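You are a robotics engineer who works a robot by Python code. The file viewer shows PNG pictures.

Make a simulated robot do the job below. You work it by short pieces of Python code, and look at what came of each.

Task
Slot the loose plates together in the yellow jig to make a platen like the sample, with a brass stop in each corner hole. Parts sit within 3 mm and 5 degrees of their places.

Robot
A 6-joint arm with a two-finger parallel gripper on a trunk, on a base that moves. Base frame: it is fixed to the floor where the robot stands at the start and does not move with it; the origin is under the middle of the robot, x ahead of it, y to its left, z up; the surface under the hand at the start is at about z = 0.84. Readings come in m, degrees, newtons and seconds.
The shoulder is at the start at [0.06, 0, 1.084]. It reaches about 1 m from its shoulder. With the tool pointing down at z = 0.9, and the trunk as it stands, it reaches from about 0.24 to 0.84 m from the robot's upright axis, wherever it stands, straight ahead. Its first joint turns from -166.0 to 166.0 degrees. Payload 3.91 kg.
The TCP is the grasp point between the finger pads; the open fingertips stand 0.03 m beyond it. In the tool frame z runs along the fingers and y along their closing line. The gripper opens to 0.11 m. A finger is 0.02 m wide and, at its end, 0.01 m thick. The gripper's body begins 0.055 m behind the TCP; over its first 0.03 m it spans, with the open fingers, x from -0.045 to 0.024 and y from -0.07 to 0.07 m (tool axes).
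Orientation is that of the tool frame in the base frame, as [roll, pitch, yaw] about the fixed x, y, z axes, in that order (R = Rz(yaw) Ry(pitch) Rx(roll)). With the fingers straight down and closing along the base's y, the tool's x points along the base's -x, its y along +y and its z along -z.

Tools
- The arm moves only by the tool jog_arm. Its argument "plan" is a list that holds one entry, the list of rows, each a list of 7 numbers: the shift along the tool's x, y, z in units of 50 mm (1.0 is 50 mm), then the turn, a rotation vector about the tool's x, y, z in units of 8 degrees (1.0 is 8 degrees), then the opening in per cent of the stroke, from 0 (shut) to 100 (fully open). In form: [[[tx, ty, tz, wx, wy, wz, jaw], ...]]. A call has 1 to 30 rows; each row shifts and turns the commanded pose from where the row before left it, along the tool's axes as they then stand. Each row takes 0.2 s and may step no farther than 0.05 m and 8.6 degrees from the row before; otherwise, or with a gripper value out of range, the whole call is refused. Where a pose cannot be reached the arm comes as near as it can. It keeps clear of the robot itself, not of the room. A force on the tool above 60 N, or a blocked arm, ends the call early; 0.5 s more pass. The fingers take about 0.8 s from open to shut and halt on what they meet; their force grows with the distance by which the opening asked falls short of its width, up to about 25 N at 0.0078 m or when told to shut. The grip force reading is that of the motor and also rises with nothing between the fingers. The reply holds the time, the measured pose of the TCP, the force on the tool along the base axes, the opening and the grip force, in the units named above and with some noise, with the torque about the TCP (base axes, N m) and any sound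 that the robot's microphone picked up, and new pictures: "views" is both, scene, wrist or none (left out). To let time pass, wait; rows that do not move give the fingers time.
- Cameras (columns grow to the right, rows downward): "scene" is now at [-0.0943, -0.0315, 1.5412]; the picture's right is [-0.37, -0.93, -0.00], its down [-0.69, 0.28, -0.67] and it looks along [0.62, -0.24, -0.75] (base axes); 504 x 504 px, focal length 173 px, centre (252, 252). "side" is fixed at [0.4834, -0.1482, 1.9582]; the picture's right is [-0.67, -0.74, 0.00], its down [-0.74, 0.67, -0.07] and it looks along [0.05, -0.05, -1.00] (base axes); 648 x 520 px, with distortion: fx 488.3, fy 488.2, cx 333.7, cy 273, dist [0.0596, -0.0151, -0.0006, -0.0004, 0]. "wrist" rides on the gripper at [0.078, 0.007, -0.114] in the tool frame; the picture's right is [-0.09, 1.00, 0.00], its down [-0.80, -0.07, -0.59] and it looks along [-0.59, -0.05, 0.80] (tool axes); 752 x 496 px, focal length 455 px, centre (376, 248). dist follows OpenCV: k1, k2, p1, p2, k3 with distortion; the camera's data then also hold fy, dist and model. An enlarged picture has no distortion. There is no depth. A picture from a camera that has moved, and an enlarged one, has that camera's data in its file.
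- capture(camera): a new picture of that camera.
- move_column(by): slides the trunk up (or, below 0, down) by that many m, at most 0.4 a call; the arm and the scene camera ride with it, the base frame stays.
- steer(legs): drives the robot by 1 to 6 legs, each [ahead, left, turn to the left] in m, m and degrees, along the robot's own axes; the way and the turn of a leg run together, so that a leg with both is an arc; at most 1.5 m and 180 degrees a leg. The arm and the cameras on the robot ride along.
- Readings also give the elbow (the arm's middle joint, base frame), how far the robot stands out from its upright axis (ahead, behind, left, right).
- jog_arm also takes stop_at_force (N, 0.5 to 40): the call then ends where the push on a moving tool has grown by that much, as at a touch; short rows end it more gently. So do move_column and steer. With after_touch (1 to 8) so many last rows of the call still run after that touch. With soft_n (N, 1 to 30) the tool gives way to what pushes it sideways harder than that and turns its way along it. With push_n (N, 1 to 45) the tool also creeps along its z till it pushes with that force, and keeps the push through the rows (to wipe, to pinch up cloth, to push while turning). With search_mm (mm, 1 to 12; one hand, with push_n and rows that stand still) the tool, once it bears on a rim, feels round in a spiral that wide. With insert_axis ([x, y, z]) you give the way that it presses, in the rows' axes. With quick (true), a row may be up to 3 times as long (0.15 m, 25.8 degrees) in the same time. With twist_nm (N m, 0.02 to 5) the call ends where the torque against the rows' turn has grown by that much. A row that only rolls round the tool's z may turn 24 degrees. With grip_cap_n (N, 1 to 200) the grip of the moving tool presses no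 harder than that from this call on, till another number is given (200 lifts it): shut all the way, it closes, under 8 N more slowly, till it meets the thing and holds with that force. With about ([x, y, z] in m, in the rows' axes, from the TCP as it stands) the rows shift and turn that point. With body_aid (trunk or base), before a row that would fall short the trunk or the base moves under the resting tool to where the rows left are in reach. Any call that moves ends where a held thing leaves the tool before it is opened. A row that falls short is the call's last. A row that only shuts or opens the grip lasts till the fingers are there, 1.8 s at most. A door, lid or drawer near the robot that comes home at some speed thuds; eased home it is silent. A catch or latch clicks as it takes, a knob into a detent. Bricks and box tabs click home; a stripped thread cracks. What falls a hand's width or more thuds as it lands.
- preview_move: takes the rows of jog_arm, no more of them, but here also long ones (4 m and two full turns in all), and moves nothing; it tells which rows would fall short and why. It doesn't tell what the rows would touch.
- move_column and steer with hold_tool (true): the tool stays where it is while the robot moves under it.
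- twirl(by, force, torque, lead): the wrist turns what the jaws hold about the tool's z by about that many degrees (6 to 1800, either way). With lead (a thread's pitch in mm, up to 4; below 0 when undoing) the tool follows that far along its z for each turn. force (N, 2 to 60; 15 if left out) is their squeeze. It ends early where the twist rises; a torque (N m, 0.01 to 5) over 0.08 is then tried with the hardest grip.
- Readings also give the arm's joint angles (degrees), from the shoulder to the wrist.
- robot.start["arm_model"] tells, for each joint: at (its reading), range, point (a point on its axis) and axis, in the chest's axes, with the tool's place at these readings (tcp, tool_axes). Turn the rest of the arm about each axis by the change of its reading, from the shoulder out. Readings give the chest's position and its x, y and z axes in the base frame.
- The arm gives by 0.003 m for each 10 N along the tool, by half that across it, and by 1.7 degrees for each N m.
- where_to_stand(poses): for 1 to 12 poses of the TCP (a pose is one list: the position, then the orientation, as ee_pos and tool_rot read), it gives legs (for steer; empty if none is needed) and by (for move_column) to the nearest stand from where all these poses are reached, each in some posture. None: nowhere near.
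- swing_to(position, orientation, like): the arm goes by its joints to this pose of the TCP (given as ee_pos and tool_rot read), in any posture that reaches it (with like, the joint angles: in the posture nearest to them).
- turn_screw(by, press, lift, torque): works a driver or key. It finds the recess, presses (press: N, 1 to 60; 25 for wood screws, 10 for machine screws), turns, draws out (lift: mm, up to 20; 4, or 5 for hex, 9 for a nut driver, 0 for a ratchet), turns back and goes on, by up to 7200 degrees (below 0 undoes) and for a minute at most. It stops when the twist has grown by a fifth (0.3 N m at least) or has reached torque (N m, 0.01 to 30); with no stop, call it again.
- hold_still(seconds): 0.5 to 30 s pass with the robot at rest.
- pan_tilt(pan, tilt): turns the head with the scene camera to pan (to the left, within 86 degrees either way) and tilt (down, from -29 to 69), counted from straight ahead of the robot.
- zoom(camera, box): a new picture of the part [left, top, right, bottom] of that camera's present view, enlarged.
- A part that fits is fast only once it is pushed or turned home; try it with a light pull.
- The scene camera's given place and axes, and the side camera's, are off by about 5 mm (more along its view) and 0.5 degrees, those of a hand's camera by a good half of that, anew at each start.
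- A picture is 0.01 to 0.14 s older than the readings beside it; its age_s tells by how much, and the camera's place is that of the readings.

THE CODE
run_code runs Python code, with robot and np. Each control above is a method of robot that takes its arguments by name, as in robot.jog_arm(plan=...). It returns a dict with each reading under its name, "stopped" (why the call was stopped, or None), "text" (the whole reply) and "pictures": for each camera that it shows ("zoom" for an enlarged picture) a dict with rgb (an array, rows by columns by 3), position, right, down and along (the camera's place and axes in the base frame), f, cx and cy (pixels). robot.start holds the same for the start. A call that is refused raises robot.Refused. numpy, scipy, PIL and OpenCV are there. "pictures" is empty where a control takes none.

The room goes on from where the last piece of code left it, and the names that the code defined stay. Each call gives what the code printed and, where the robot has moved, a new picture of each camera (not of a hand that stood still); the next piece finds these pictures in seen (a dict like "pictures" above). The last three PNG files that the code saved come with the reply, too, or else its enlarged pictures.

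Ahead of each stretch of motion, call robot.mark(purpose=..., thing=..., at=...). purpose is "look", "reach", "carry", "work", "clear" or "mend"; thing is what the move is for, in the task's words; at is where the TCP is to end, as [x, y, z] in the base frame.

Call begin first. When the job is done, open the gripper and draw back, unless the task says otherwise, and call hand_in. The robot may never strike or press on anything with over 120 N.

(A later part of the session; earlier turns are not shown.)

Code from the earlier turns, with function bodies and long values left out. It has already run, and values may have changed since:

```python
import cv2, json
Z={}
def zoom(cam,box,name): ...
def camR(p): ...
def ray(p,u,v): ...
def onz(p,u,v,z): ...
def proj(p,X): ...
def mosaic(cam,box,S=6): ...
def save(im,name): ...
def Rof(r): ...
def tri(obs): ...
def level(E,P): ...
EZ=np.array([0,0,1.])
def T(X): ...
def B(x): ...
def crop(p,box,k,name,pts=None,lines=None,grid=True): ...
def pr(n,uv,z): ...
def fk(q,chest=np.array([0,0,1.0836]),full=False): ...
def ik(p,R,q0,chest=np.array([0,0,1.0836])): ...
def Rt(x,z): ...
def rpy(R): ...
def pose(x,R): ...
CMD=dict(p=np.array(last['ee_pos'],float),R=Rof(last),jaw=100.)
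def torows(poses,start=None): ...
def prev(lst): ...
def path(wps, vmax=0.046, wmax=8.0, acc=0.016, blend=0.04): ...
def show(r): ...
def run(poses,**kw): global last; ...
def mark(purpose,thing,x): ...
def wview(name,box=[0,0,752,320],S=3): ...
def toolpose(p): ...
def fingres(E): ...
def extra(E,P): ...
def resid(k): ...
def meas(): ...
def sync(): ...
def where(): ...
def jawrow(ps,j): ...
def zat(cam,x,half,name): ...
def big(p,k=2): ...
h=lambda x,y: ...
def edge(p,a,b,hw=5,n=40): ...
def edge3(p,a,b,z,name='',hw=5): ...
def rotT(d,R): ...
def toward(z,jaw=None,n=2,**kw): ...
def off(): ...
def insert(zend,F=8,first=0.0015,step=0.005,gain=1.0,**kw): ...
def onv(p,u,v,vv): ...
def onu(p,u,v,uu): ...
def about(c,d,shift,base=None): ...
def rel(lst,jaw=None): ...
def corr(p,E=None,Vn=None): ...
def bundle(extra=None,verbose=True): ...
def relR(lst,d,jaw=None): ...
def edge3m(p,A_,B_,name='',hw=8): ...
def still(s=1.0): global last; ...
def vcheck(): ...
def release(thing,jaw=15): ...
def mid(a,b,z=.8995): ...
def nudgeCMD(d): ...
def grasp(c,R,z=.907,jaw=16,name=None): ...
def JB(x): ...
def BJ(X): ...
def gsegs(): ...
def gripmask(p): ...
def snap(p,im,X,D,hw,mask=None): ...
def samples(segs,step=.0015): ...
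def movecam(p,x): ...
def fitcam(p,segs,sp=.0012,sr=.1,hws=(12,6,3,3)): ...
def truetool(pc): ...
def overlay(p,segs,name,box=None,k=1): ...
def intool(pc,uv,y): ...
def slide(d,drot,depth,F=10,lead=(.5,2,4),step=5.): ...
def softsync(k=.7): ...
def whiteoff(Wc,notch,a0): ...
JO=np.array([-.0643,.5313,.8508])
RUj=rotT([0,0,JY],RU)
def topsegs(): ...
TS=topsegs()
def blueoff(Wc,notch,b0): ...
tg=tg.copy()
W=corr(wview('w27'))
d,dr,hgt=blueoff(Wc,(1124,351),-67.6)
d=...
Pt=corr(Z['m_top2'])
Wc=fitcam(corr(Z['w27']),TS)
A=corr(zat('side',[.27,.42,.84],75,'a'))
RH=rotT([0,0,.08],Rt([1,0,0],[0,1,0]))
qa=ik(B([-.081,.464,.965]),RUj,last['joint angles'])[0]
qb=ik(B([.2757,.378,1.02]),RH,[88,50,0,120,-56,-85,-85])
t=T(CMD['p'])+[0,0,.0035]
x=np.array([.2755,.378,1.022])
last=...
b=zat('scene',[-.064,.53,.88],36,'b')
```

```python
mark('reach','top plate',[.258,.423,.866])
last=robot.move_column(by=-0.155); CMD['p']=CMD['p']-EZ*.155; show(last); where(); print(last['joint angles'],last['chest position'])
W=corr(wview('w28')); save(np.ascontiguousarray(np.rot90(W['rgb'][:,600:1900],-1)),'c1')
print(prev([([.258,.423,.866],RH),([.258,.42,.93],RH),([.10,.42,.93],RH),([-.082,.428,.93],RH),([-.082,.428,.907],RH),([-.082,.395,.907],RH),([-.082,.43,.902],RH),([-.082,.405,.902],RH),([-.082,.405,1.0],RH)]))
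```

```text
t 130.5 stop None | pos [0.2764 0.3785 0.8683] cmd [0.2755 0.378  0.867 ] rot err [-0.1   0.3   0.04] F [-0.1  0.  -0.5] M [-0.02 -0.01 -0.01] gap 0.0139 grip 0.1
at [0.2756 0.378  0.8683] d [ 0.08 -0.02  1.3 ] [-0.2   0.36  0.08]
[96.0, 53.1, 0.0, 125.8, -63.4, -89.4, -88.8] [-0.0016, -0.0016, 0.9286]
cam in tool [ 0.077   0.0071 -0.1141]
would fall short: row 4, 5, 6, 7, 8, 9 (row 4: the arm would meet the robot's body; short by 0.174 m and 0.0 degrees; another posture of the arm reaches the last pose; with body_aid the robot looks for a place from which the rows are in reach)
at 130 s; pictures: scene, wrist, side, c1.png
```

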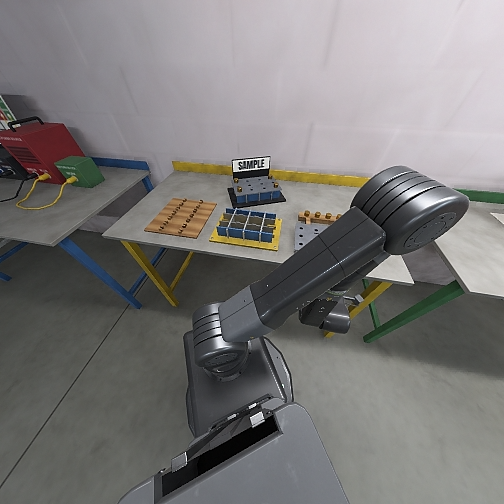

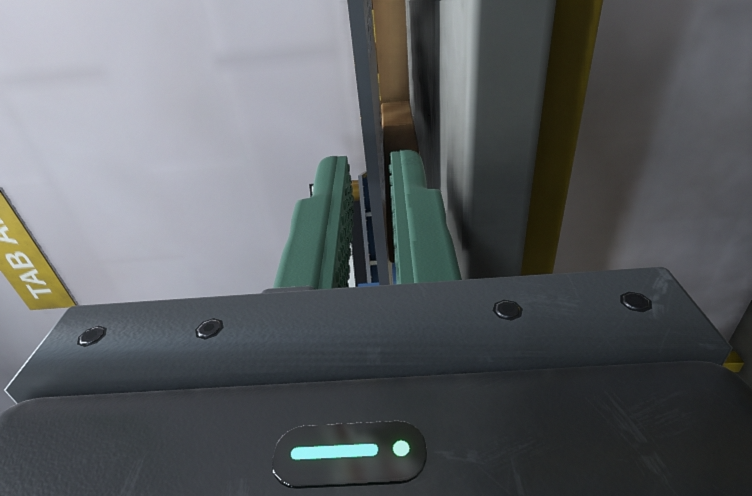

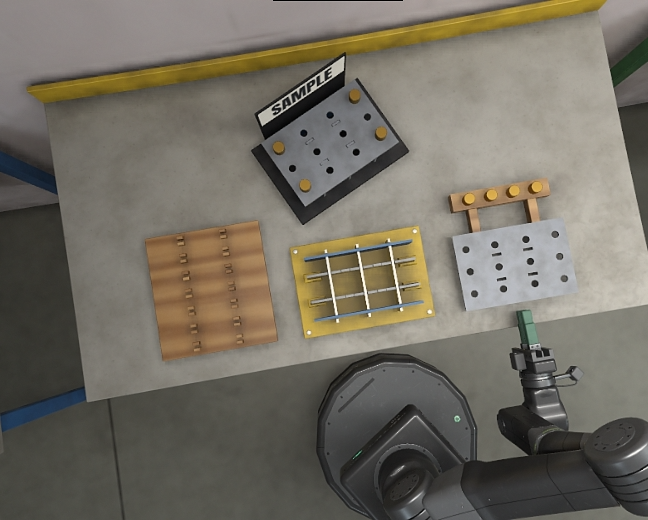

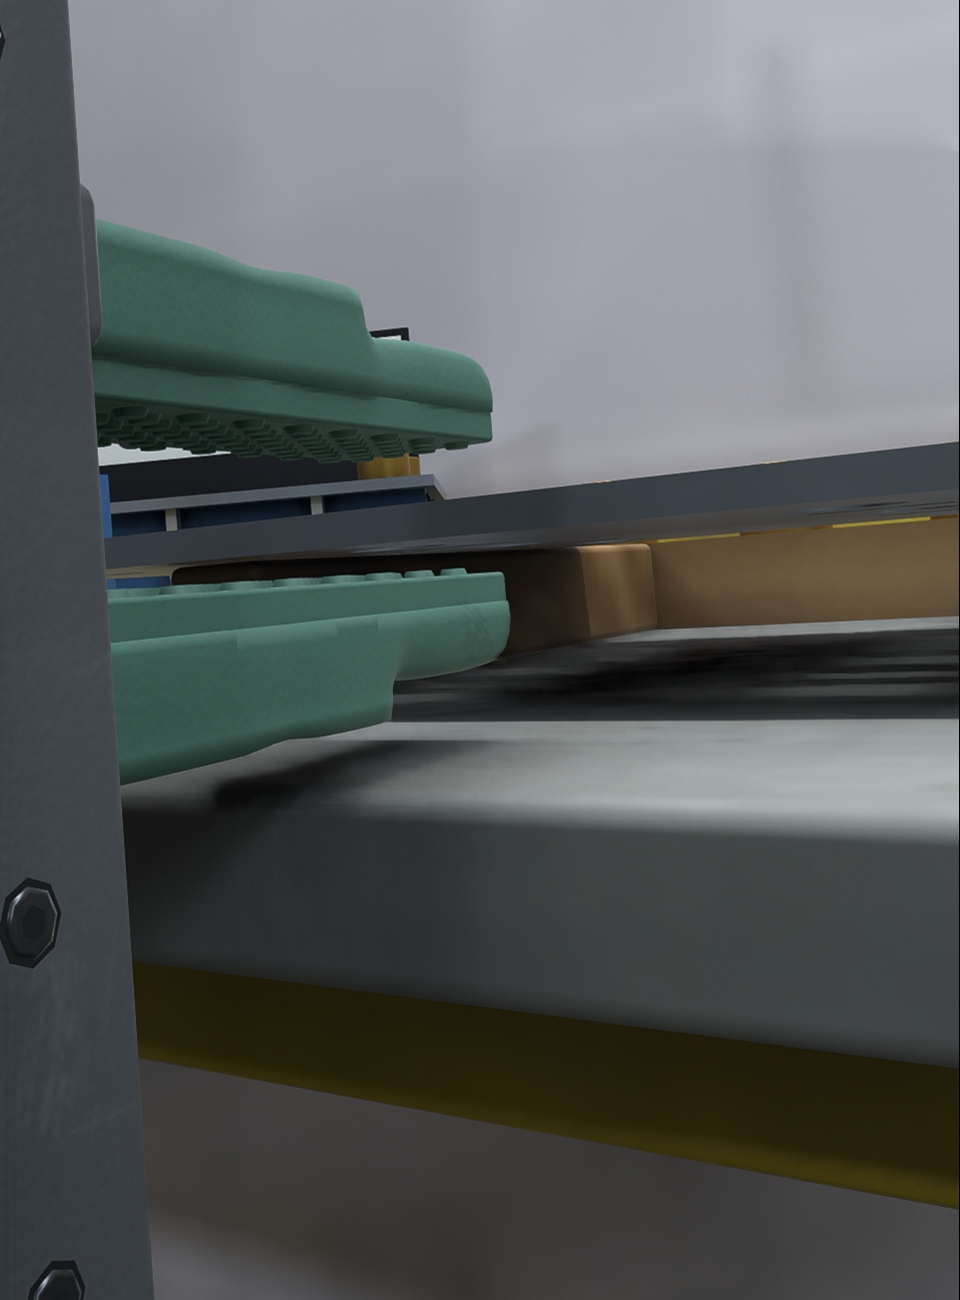

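```python
Wp=lambda x,y:(600+y,959-x)
print('plate front face top/bot',onv(W,*Wp(900,449),.4273),onv(W,*Wp(900,490),.4273),onv(W,*Wp(200,530),.4273),onv(W,*Wp(200,558),.4273))
print('rail end',onu(W,*Wp(172,572),.2005),'rail far foot',onv(W,*Wp(657,629),.651),'table edge',onv(W,*Wp(900,838),.3725))
Pt=corr(Z['m_top2']); print('rail',T(onz(Pt,188,376,.864)),T(onz(Pt,240,368,.864)))
g=W['rgb'][500:860,1080:1300].astype(float); g=(255*(g/255)**.5).astype(np.uint8); save(cv2.resize(np.ascontiguousarray(np.rot90(g,-1)),None,fx=4,fy=4,interpolation=cv2.INTER_CUBIC),'c1')
seq=[[.258,.423,.866],[.258,.40,.866],[.258,.42,.93],[.10,.425,.93],[-.082,.428,.93],[-.082,.428,.907],[-.082,.392,.907],[-.082,.43,.902],[-.082,.405,.902]]
for du,dv in [(0,-.04),(0,-.07),(0,-.10),(.05,-.05),(.08,-.05),(.10,-.07),(.06,-.09)]:
    print(du,dv,prev([(np.array(s)-[du,dv,0],RH) for s in seq])[:150])
print(robot.where_to_stand(poses=[pose(np.array(s),RH) for s in seq])['text'])
```

```text
plate front face top/bot [0.3252 0.4273 0.8708] [0.3248 0.4273 0.8663] [0.2267 0.4273 0.8706] [0.2263 0.4273 0.8663]
rail end [0.2005 0.4524 0.8651] rail far foot [0.2186 0.651  0.8411] table edge [0.332  0.3725 0.8383]
rail [0.1974 0.5986 0.864 ] [0.2172 0.5983 0.864 ]
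0 -0.04 every row is in reach
0 -0.07 every row is in reach
0 -0.1 every row is in reach
0.05 -0.05 every row is in reach
0.08 -0.05 every row is in reach
0.1 -0.07 every row is in reach
0.06 -0.09 every row is in reach
legs: [[-0.075, 0.075, 0.0]]
by: 0.0
at 130 s; pictures: scene, wrist, side, c1.png
```

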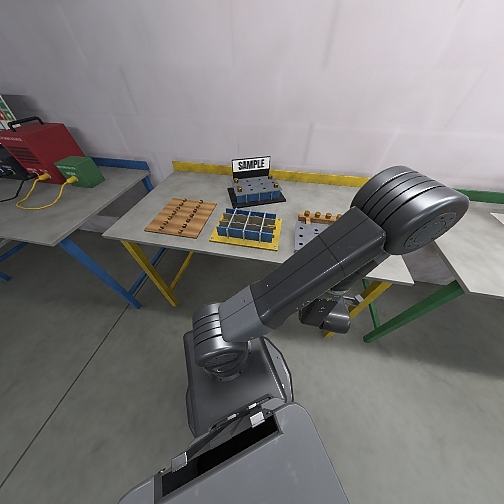

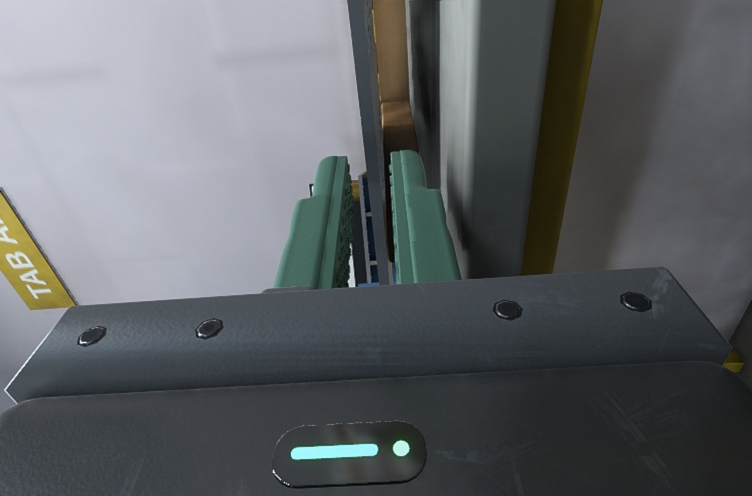

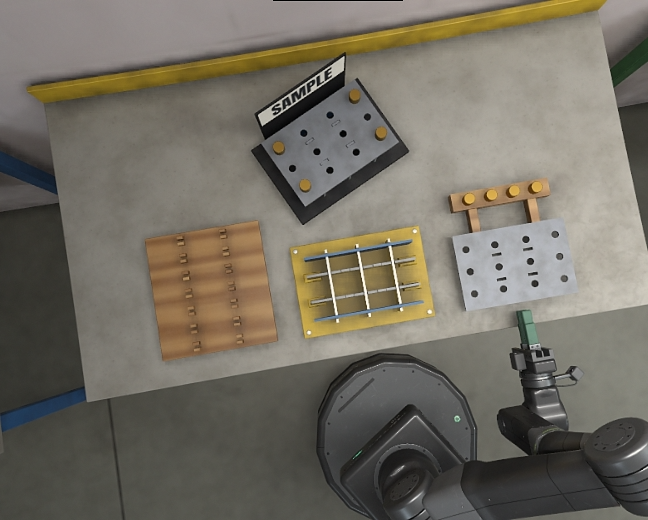

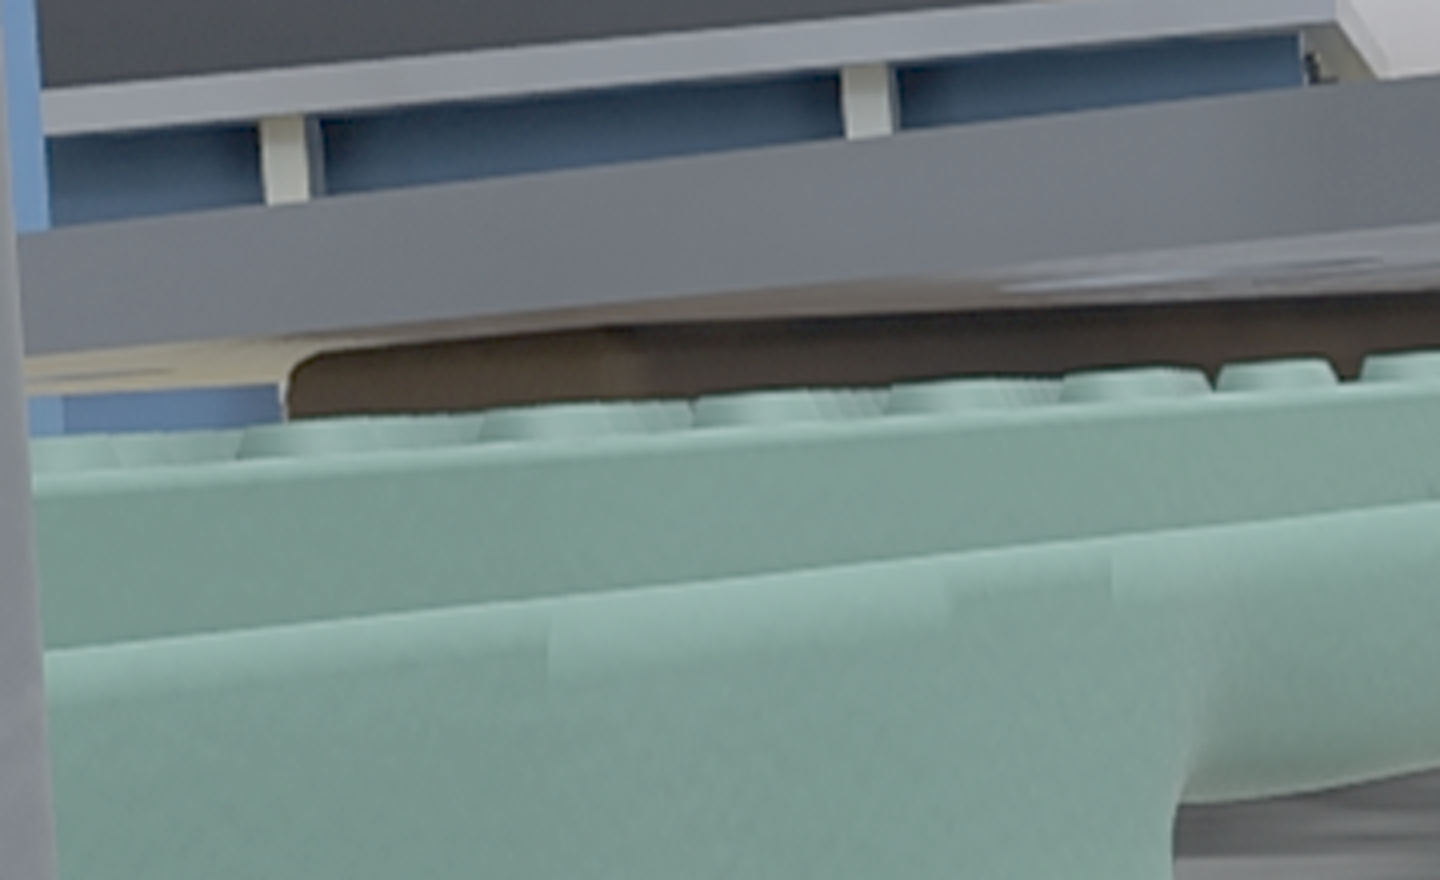

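```python
last=robot.steer(legs=[[-0.07,0,0]],hold_tool=True); show(last); where(); print(last['joint angles'],last['chest position'],last['robot x, y, heading'])
W=corr(wview('w29')); save(np.ascontiguousarray(np.rot90(W['rgb'][:,600:1900],-1)),'c1')
A=corr(zat('side',[.27,.39,.86],50,'a')); save(big(A),'c2')
print(prev([(np.array(s),RH) for s in seq]))
```

```text
t 132.5 stop None | pos [0.2748 0.379  0.8658] cmd [0.2755 0.378  0.867 ] rot err [-0.    0.4   0.24] F [-0.1  0.8 -0.3] M [ 0.01  0.01 -0.01] gap 0.0139 grip 0.1
at [0.2735 0.3788 0.8669] d [-1.98  0.79 -0.13] [-0.1   0.35  0.03]
[81.0, 53.2, 0.0, 125.5, -48.5, -89.1, -88.8] [-0.0706, -0.0022, 0.93] [-0.0736, 0.0018, -0.1]
cam in tool [ 0.076   0.0059 -0.1142]
every row is in reach
at 133 s; pictures: scene, wrist, side, c1.png, c2.png
```

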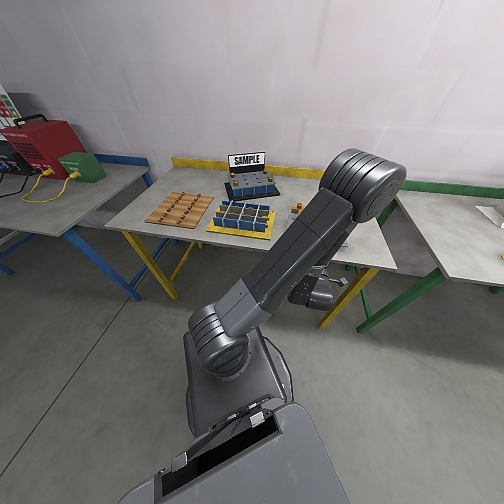

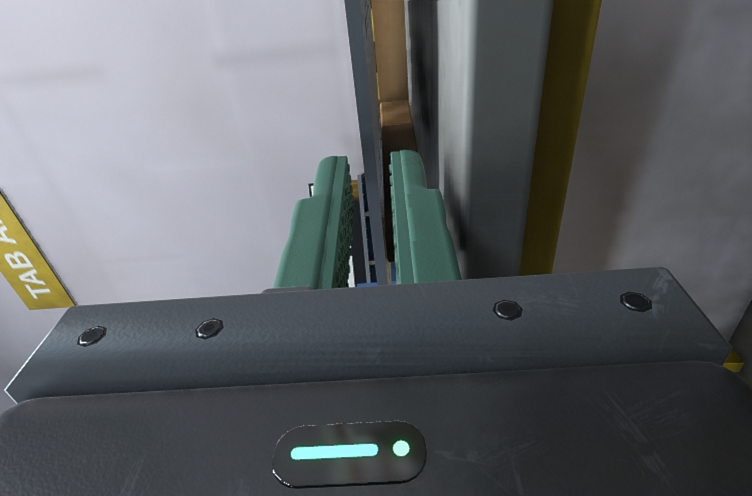

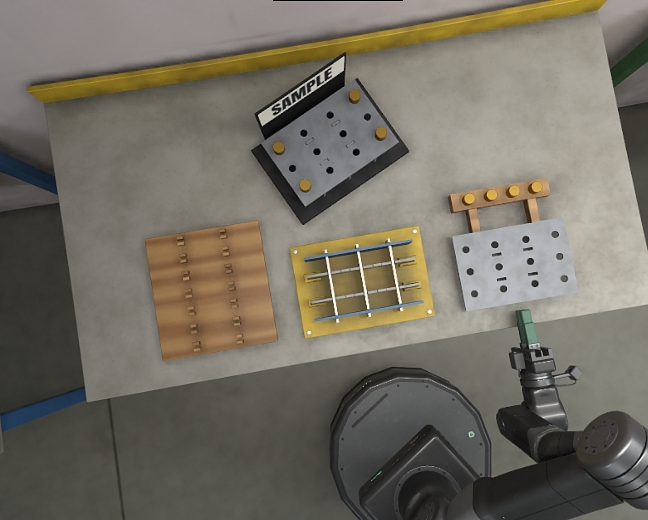

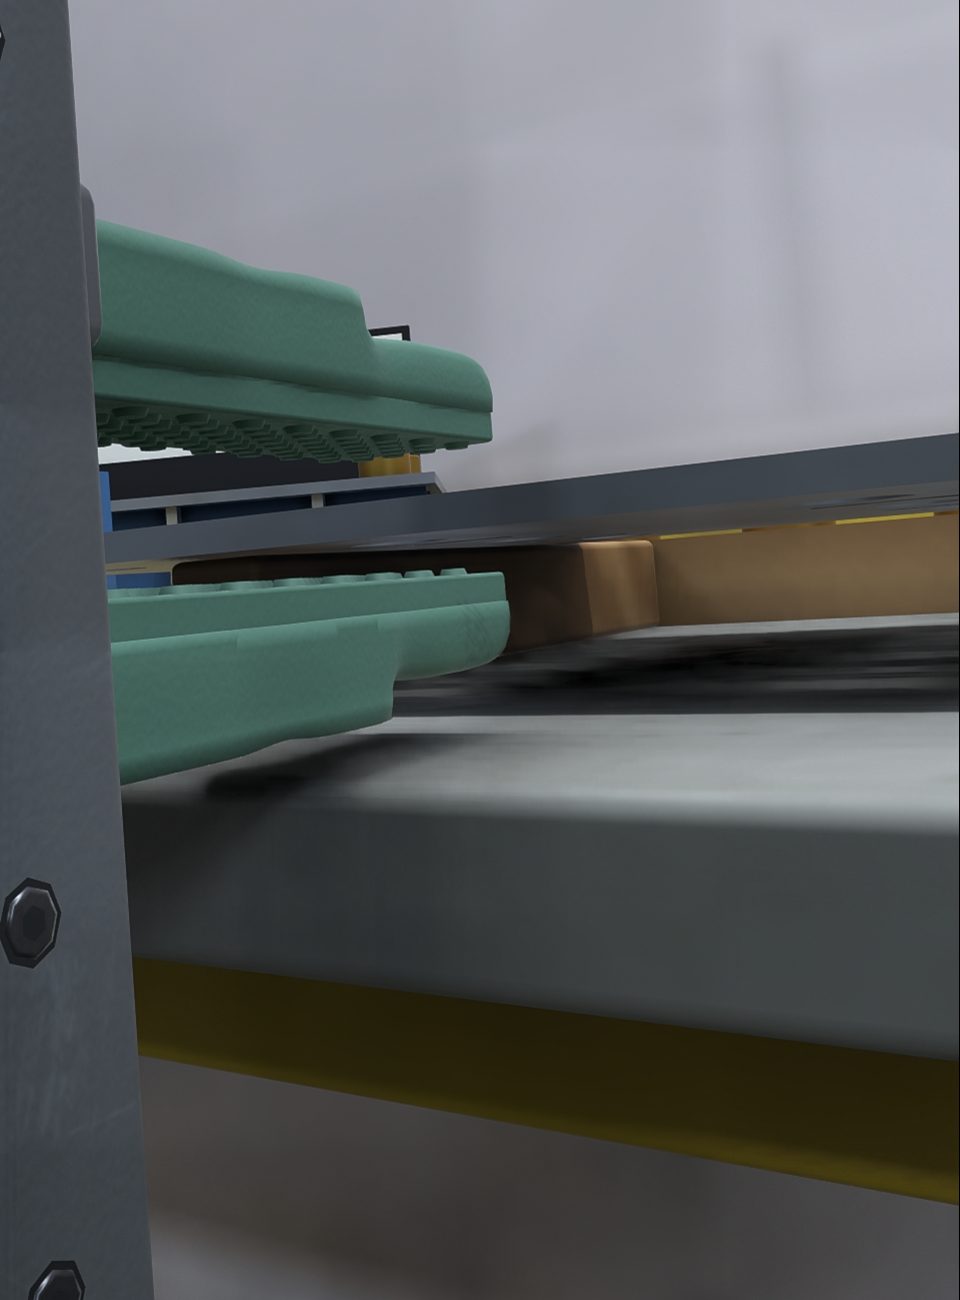

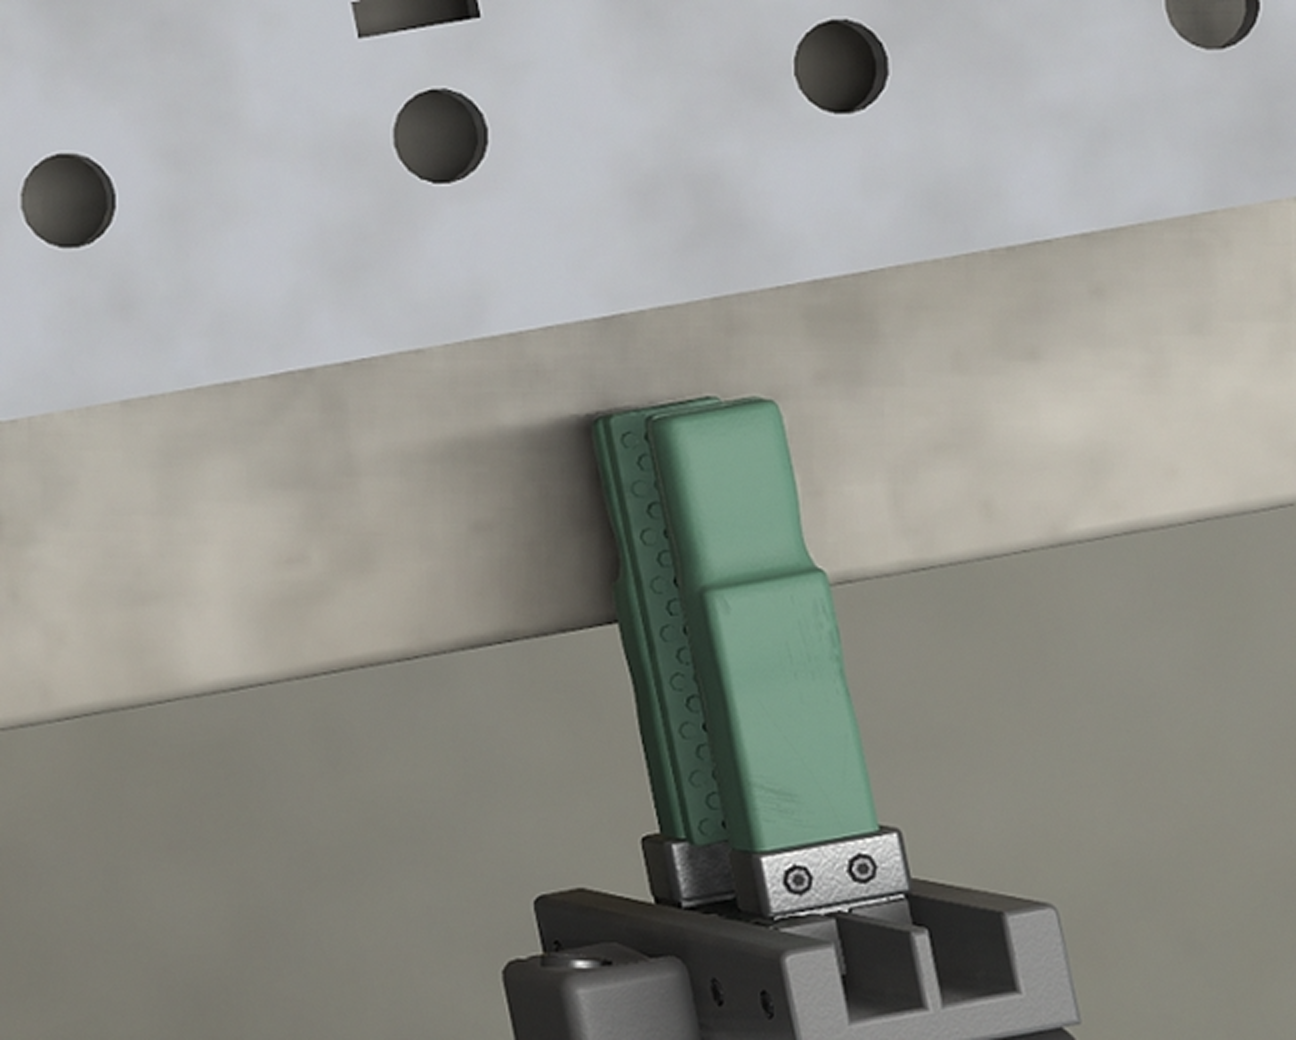

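```python
print('tip',T(onz(A,*h(712,408),.878)),T(onz(A,*h(657,407),.858)),'rail',T(onz(A,*h(1030,908),.923)))
CMD['p']=CMD['p']+B(np.array([-1.2,.8,-.3])/1000); CMD['R']=rotT([-.1,.35,.05],CMD['R'])
g=[.258,.4228,.8688]
r=run(path([([.260,.395,.8688],RH,13),(g,RH,13)],vmax=.012,acc=.005,blend=.01),stop_at_force=8); where()
assert not r['stopped']
r=run(rel([(0,0,0)],0))
mark('carry','top plate',[-.082,.43,.903])
r=run(relR([(0,-.5,3)],[.3,0,0])+relR([(0,-1,6)]*3,[.6,0,0])); where()
W=corr(wview('w30')); save(np.ascontiguousarray(np.rot90(W['rgb'][:,800:1600],-1)),'c1')
A=corr(zat('side',[.27,.42,.86],50,'a')); save(big(A),'c2')
```

```text
tip [0.2737 0.4095 0.878 ] [0.272  0.4098 0.858 ] rail [0.2915 0.325  0.923 ]
t 135.8 stop None | pos [0.2589 0.4216 0.8703] cmd [0.258  0.4228 0.8688] rot err [ 0.   -0.2   0.04] F [-0.6 -0.5 -0.1] M [ 0.   -0.02  0.03] gap 0.0139 grip 0.0
    {"joints allow a turn about the tool's z of": [260.0, -80.0]}
at [0.2586 0.4226 0.8694] d [ 0.56 -0.23  0.58] [-0.06 -0.07  0.1 ]
t 137.3 stop None | pos [0.2579 0.4216 0.8689] cmd [0.258  0.4228 0.8688] rot err [-0.3   0.1  -0.06] F [-0.3  1.4 -2. ] M [-0.2   0.06  0.03] gap 0.0051 grip 25.2
    {'mean force': [-0.17, -0.21, -1.25], "joints allow a turn about the tool's z of": [260.0, -80.0]}
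t 138.3 stop None | pos [0.2567 0.4213 0.8755] cmd [0.258  0.4218 0.8748] rot err [-1.9  -0.1   0.04] F [  0.2  -0.3 -12.8] M [-0.95  0.14 -0.01] gap 0.0052 grip 24.8
    {'mean force': [0.25, -0.22, -12.71], "joints allow a turn about the tool's z of": [250.0, -80.0]}
at [0.2567 0.421  0.8749] d [-1.26 -0.76  0.1 ] [-1.85  0.05  0.08]
cam in tool [ 0.0778  0.0081 -0.1139]
at 138 s; pictures: scene, wrist, side, c1.png, c2.png
```

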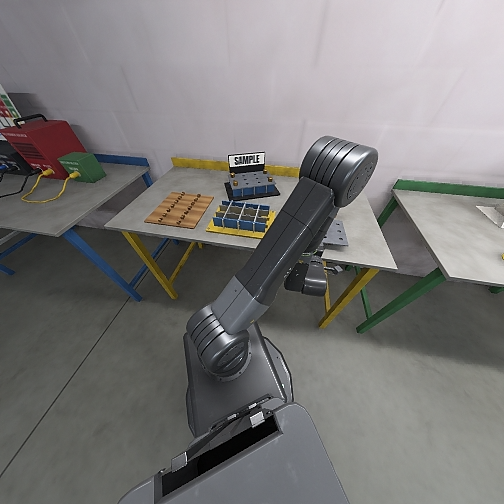

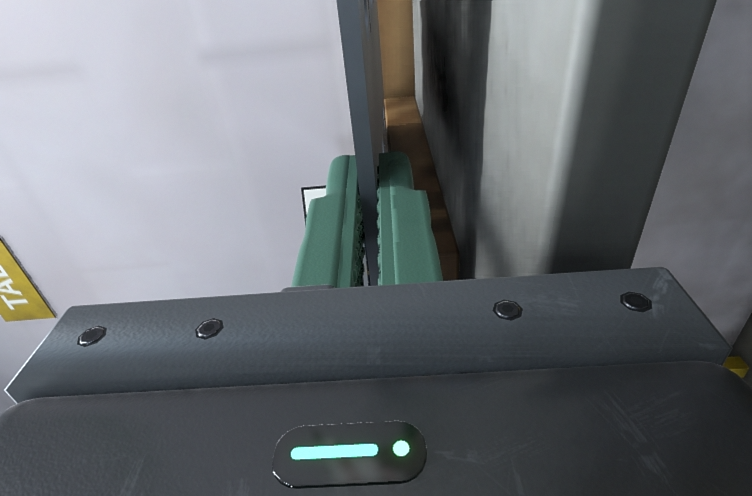

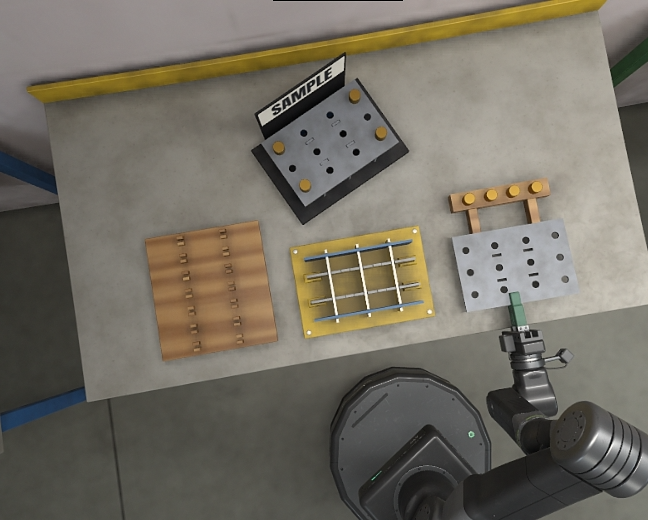

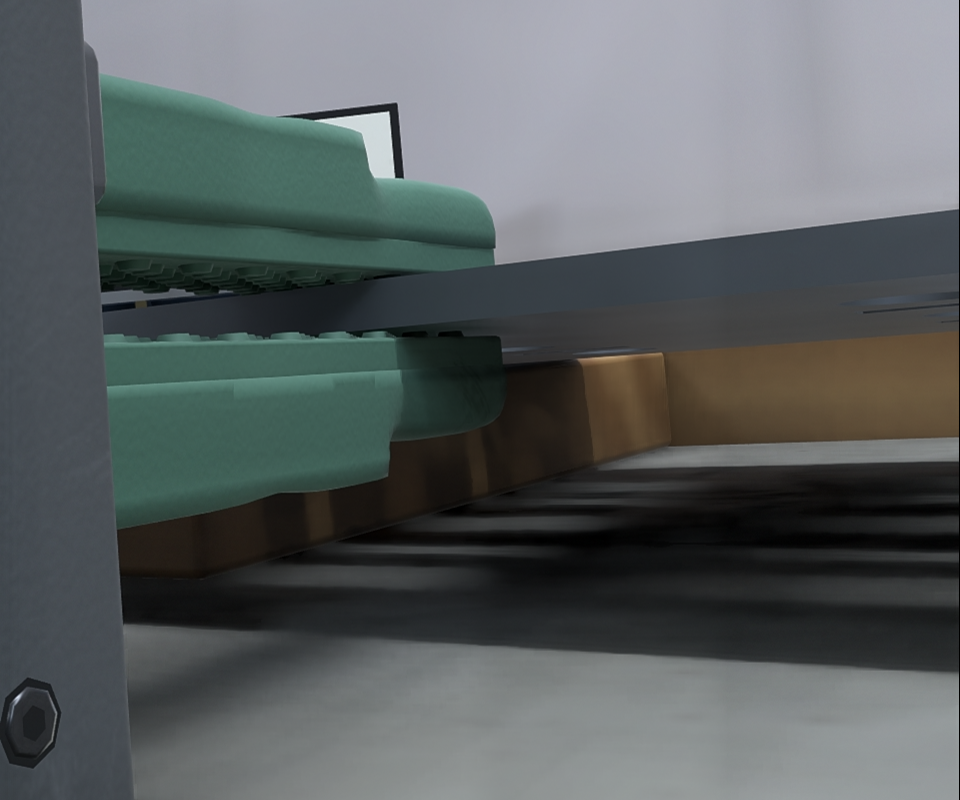

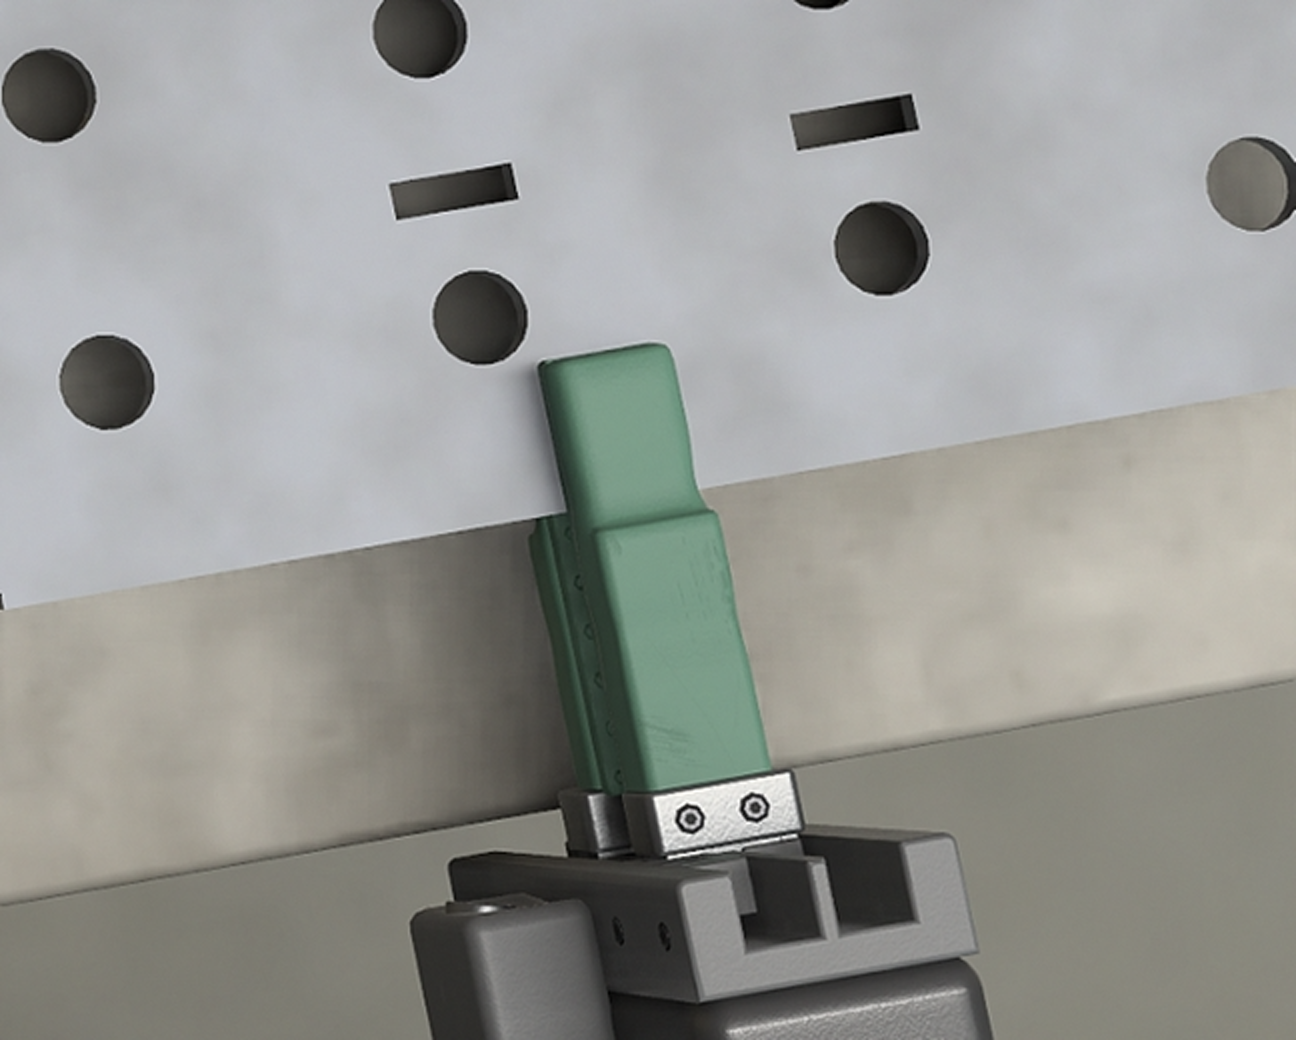

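```python
g2=np.array([.258,.4228-.027,.8685])
mark('work','top plate',g2)
r=run(path([(g2+[0,.002,.003],RH,0),(g2,RH,0)],vmax=.008,acc=.004,blend=.004)); where()
assert not r['stopped']
mark('reach','top plate',g)
r=run(rel([(0,0,0)],12))
r=run(path([([.258,.4228,.8685],RH,12)],vmax=.01,acc=.005),stop_at_force=8); where()
assert not r['stopped']
r=run(rel([(0,0,0)],0)); tg,Rg=where()
A=corr(zat('side',[.275,.47,.86],75,'a')); save(big(A),'c2')
for a_,b_,n in [([.29,.400,.8705],[.395,.400,.8705],'front'),([.155,.57,.8705],[.395,.57,.8705],'back'),([.4007,.41,.8705],[.4006,.56,.8705],'right')]: edge3m(A,a_,b_,n,8)
```

```text
t 139.7 stop None | pos [0.2585 0.3952 0.8677] cmd [0.258  0.3958 0.8685] rot err [-0.3  -0.   -0.06] F [-0.4  0.4 -9.5] M [-0.3  -0.06  0.11] gap 0.005 grip 24.4
    {"joints allow a turn about the tool's z of": [260.0, -80.0]}
at [0.2574 0.3975 0.8693] d [-0.57  1.71  0.85] [-0.51  0.12  0.12]
t 141.5 stop None | pos [0.2578 0.3962 0.868 ] cmd [0.258  0.3958 0.8685] rot err [-0.3  -0.    0.14] F [-0.9  0.4  0.4] M [-0.   -0.01  0.01] gap 0.0128 grip 0.1
    {'mean force': [0.61, -0.05, -2.27], "joints allow a turn about the tool's z of": [260.0, -80.0]}
t 143.2 stop None | pos [0.2587 0.4227 0.8673] cmd [0.258  0.4228 0.8685] rot err [-0.3  -0.1   0.14] F [-0.4  0.6  0.2] M [-0.02  0.02 -0.03] gap 0.0128 grip 0.0
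    {"joints allow a turn about the tool's z of": [260.0, -80.0]}
at [0.2572 0.4213 0.8677] d [-0.76 -1.54 -0.77] [-0.38  0.21  0.17]
t 144.0 stop None | pos [0.2593 0.4211 0.8682] cmd [0.258  0.4228 0.8685] rot err [ 0.   -0.    0.14] F [-2.  -2.2  0.3] M [-0.13 -0.02 -0.02] gap 0.0051 grip 24.8
    {'mean force': [-0.08, -0.02, -0.11], "joints allow a turn about the tool's z of": [260.0, -80.0]}
at [0.2578 0.4216 0.8684] d [-0.17 -1.2  -0.1 ] [-0.08  0.19  0.13]
front [0.29  0.402] [0.3951 0.4026] yaw 0.32 fit 0.05
back [0.155  0.5711] [0.3951 0.5724] yaw 0.31 fit 0.02
right [0.3992 0.41  ] [0.3985 0.5599] yaw 0.29 fit 0.07
at 144 s; pictures: scene, wrist, side, c2.png
```

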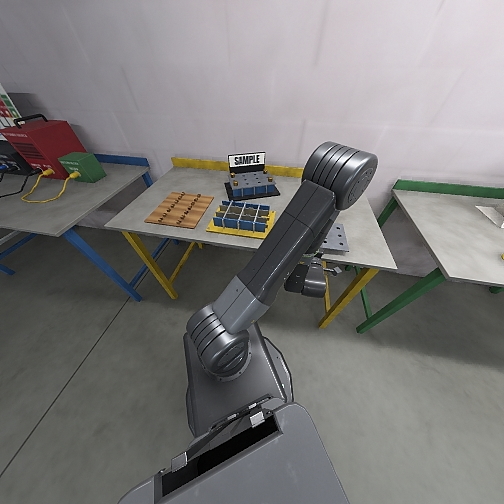

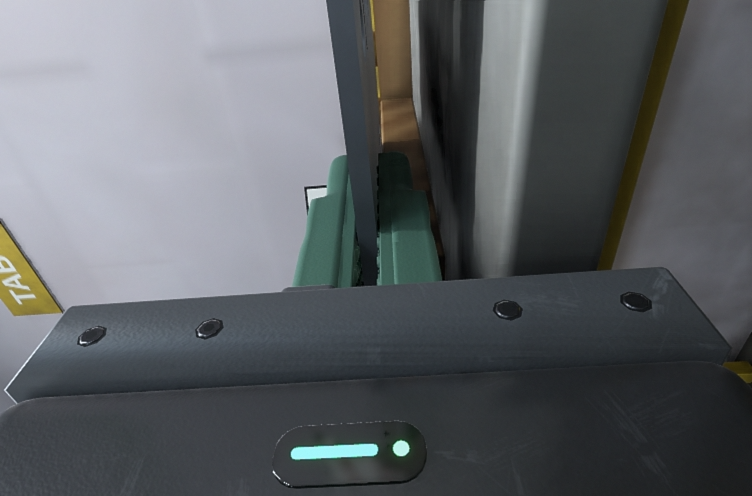

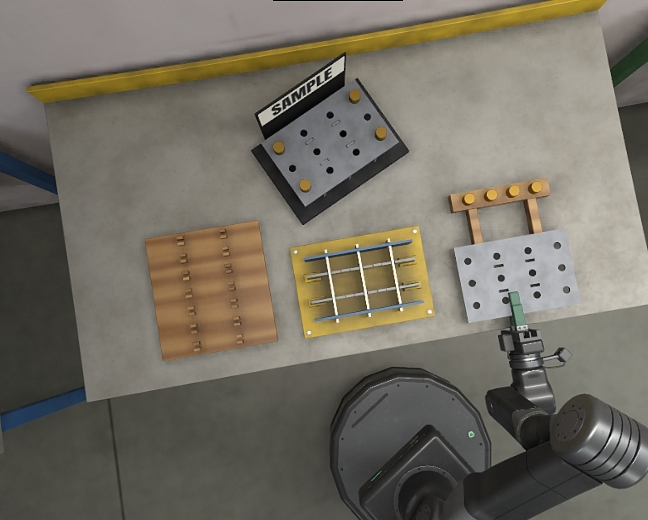

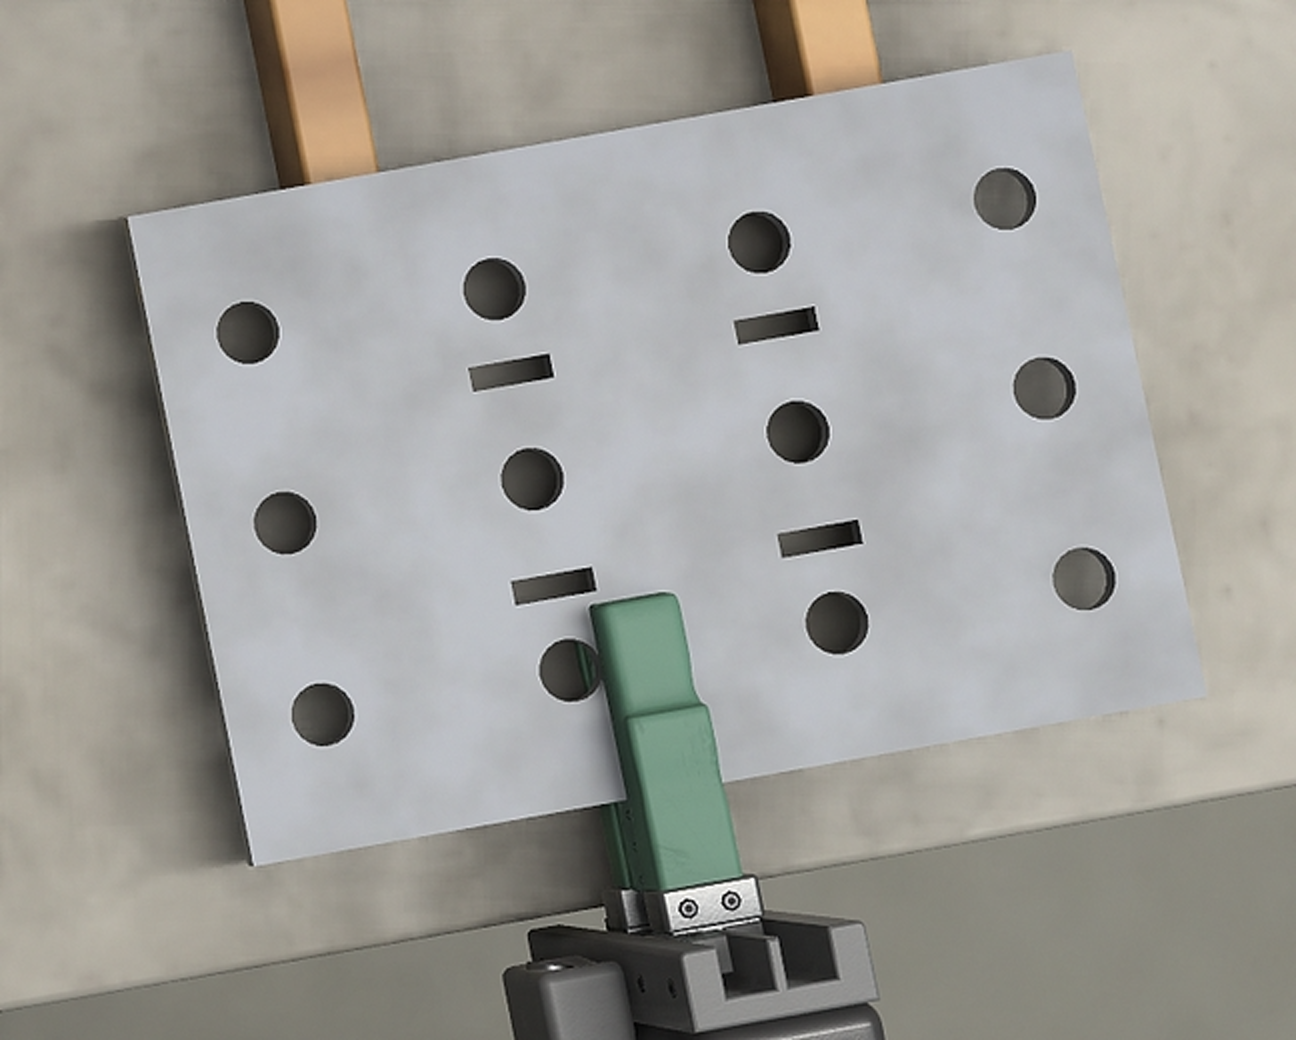

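```python
RL=rotT([2.0,-.3,-.1],RH)
xs=np.array([JO[0]-.0164,JO[1]-.0700-.0307-.0035,.9085])
mark('carry','top plate',xs)
r=run(path([([.258,.421,.885],RL,0)],vmax=.006,acc=.003)); where()
ok=(not r['stopped']) and r['finger_gap']<.006 and r['force'][2]<-13.5
if ok:
    r=run(path([([.258,.421,.925],RL,0),([xs[0],xs[1],.925],RL,0)],vmax=.024,acc=.005,blend=.018)); where()
W=corr(wview('w31')); save(np.ascontiguousarray(np.rot90(W['rgb'][:,800:1900],-1)),'c1')
A=corr(zat('side',[-.064,.50,.90],80,'a')); save(big(A),'c2')
```

```text
t 145.4 stop None | pos [0.2564 0.4212 0.8825] cmd [0.258 0.421 0.885] rot err [-1.2   0.1   0.14] F [ -1.2   0.2 -15.4] M [-0.98  0.29  0.  ] gap 0.0051 grip 25.2
    {"joints allow a turn about the tool's z of": [250.0, -80.0]}
at [0.2553 0.4205 0.8842] d [-2.7  -0.51 -0.84] [-1.2   0.14  0.12]
t 150.7 stop None | pos [-0.0803  0.4261  0.924 ] cmd [-0.0807  0.4271  0.925 ] rot err [-0.3  -0.2   0.24] F [  0.8  -0.9 -14.4] M [-0.99  0.29  0.  ] gap 0.0051 grip 25.5
    {"joints allow a turn about the tool's z of": [270.0, -70.0]}
at [-0.0798  0.4254  0.9236] d [ 0.88 -1.73 -1.42] [-0.18 -0.01  0.41]
cam in tool [ 0.0784  0.0081 -0.1142]
at 151 s; pictures: scene, wrist, side, c1.png, c2.png
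```

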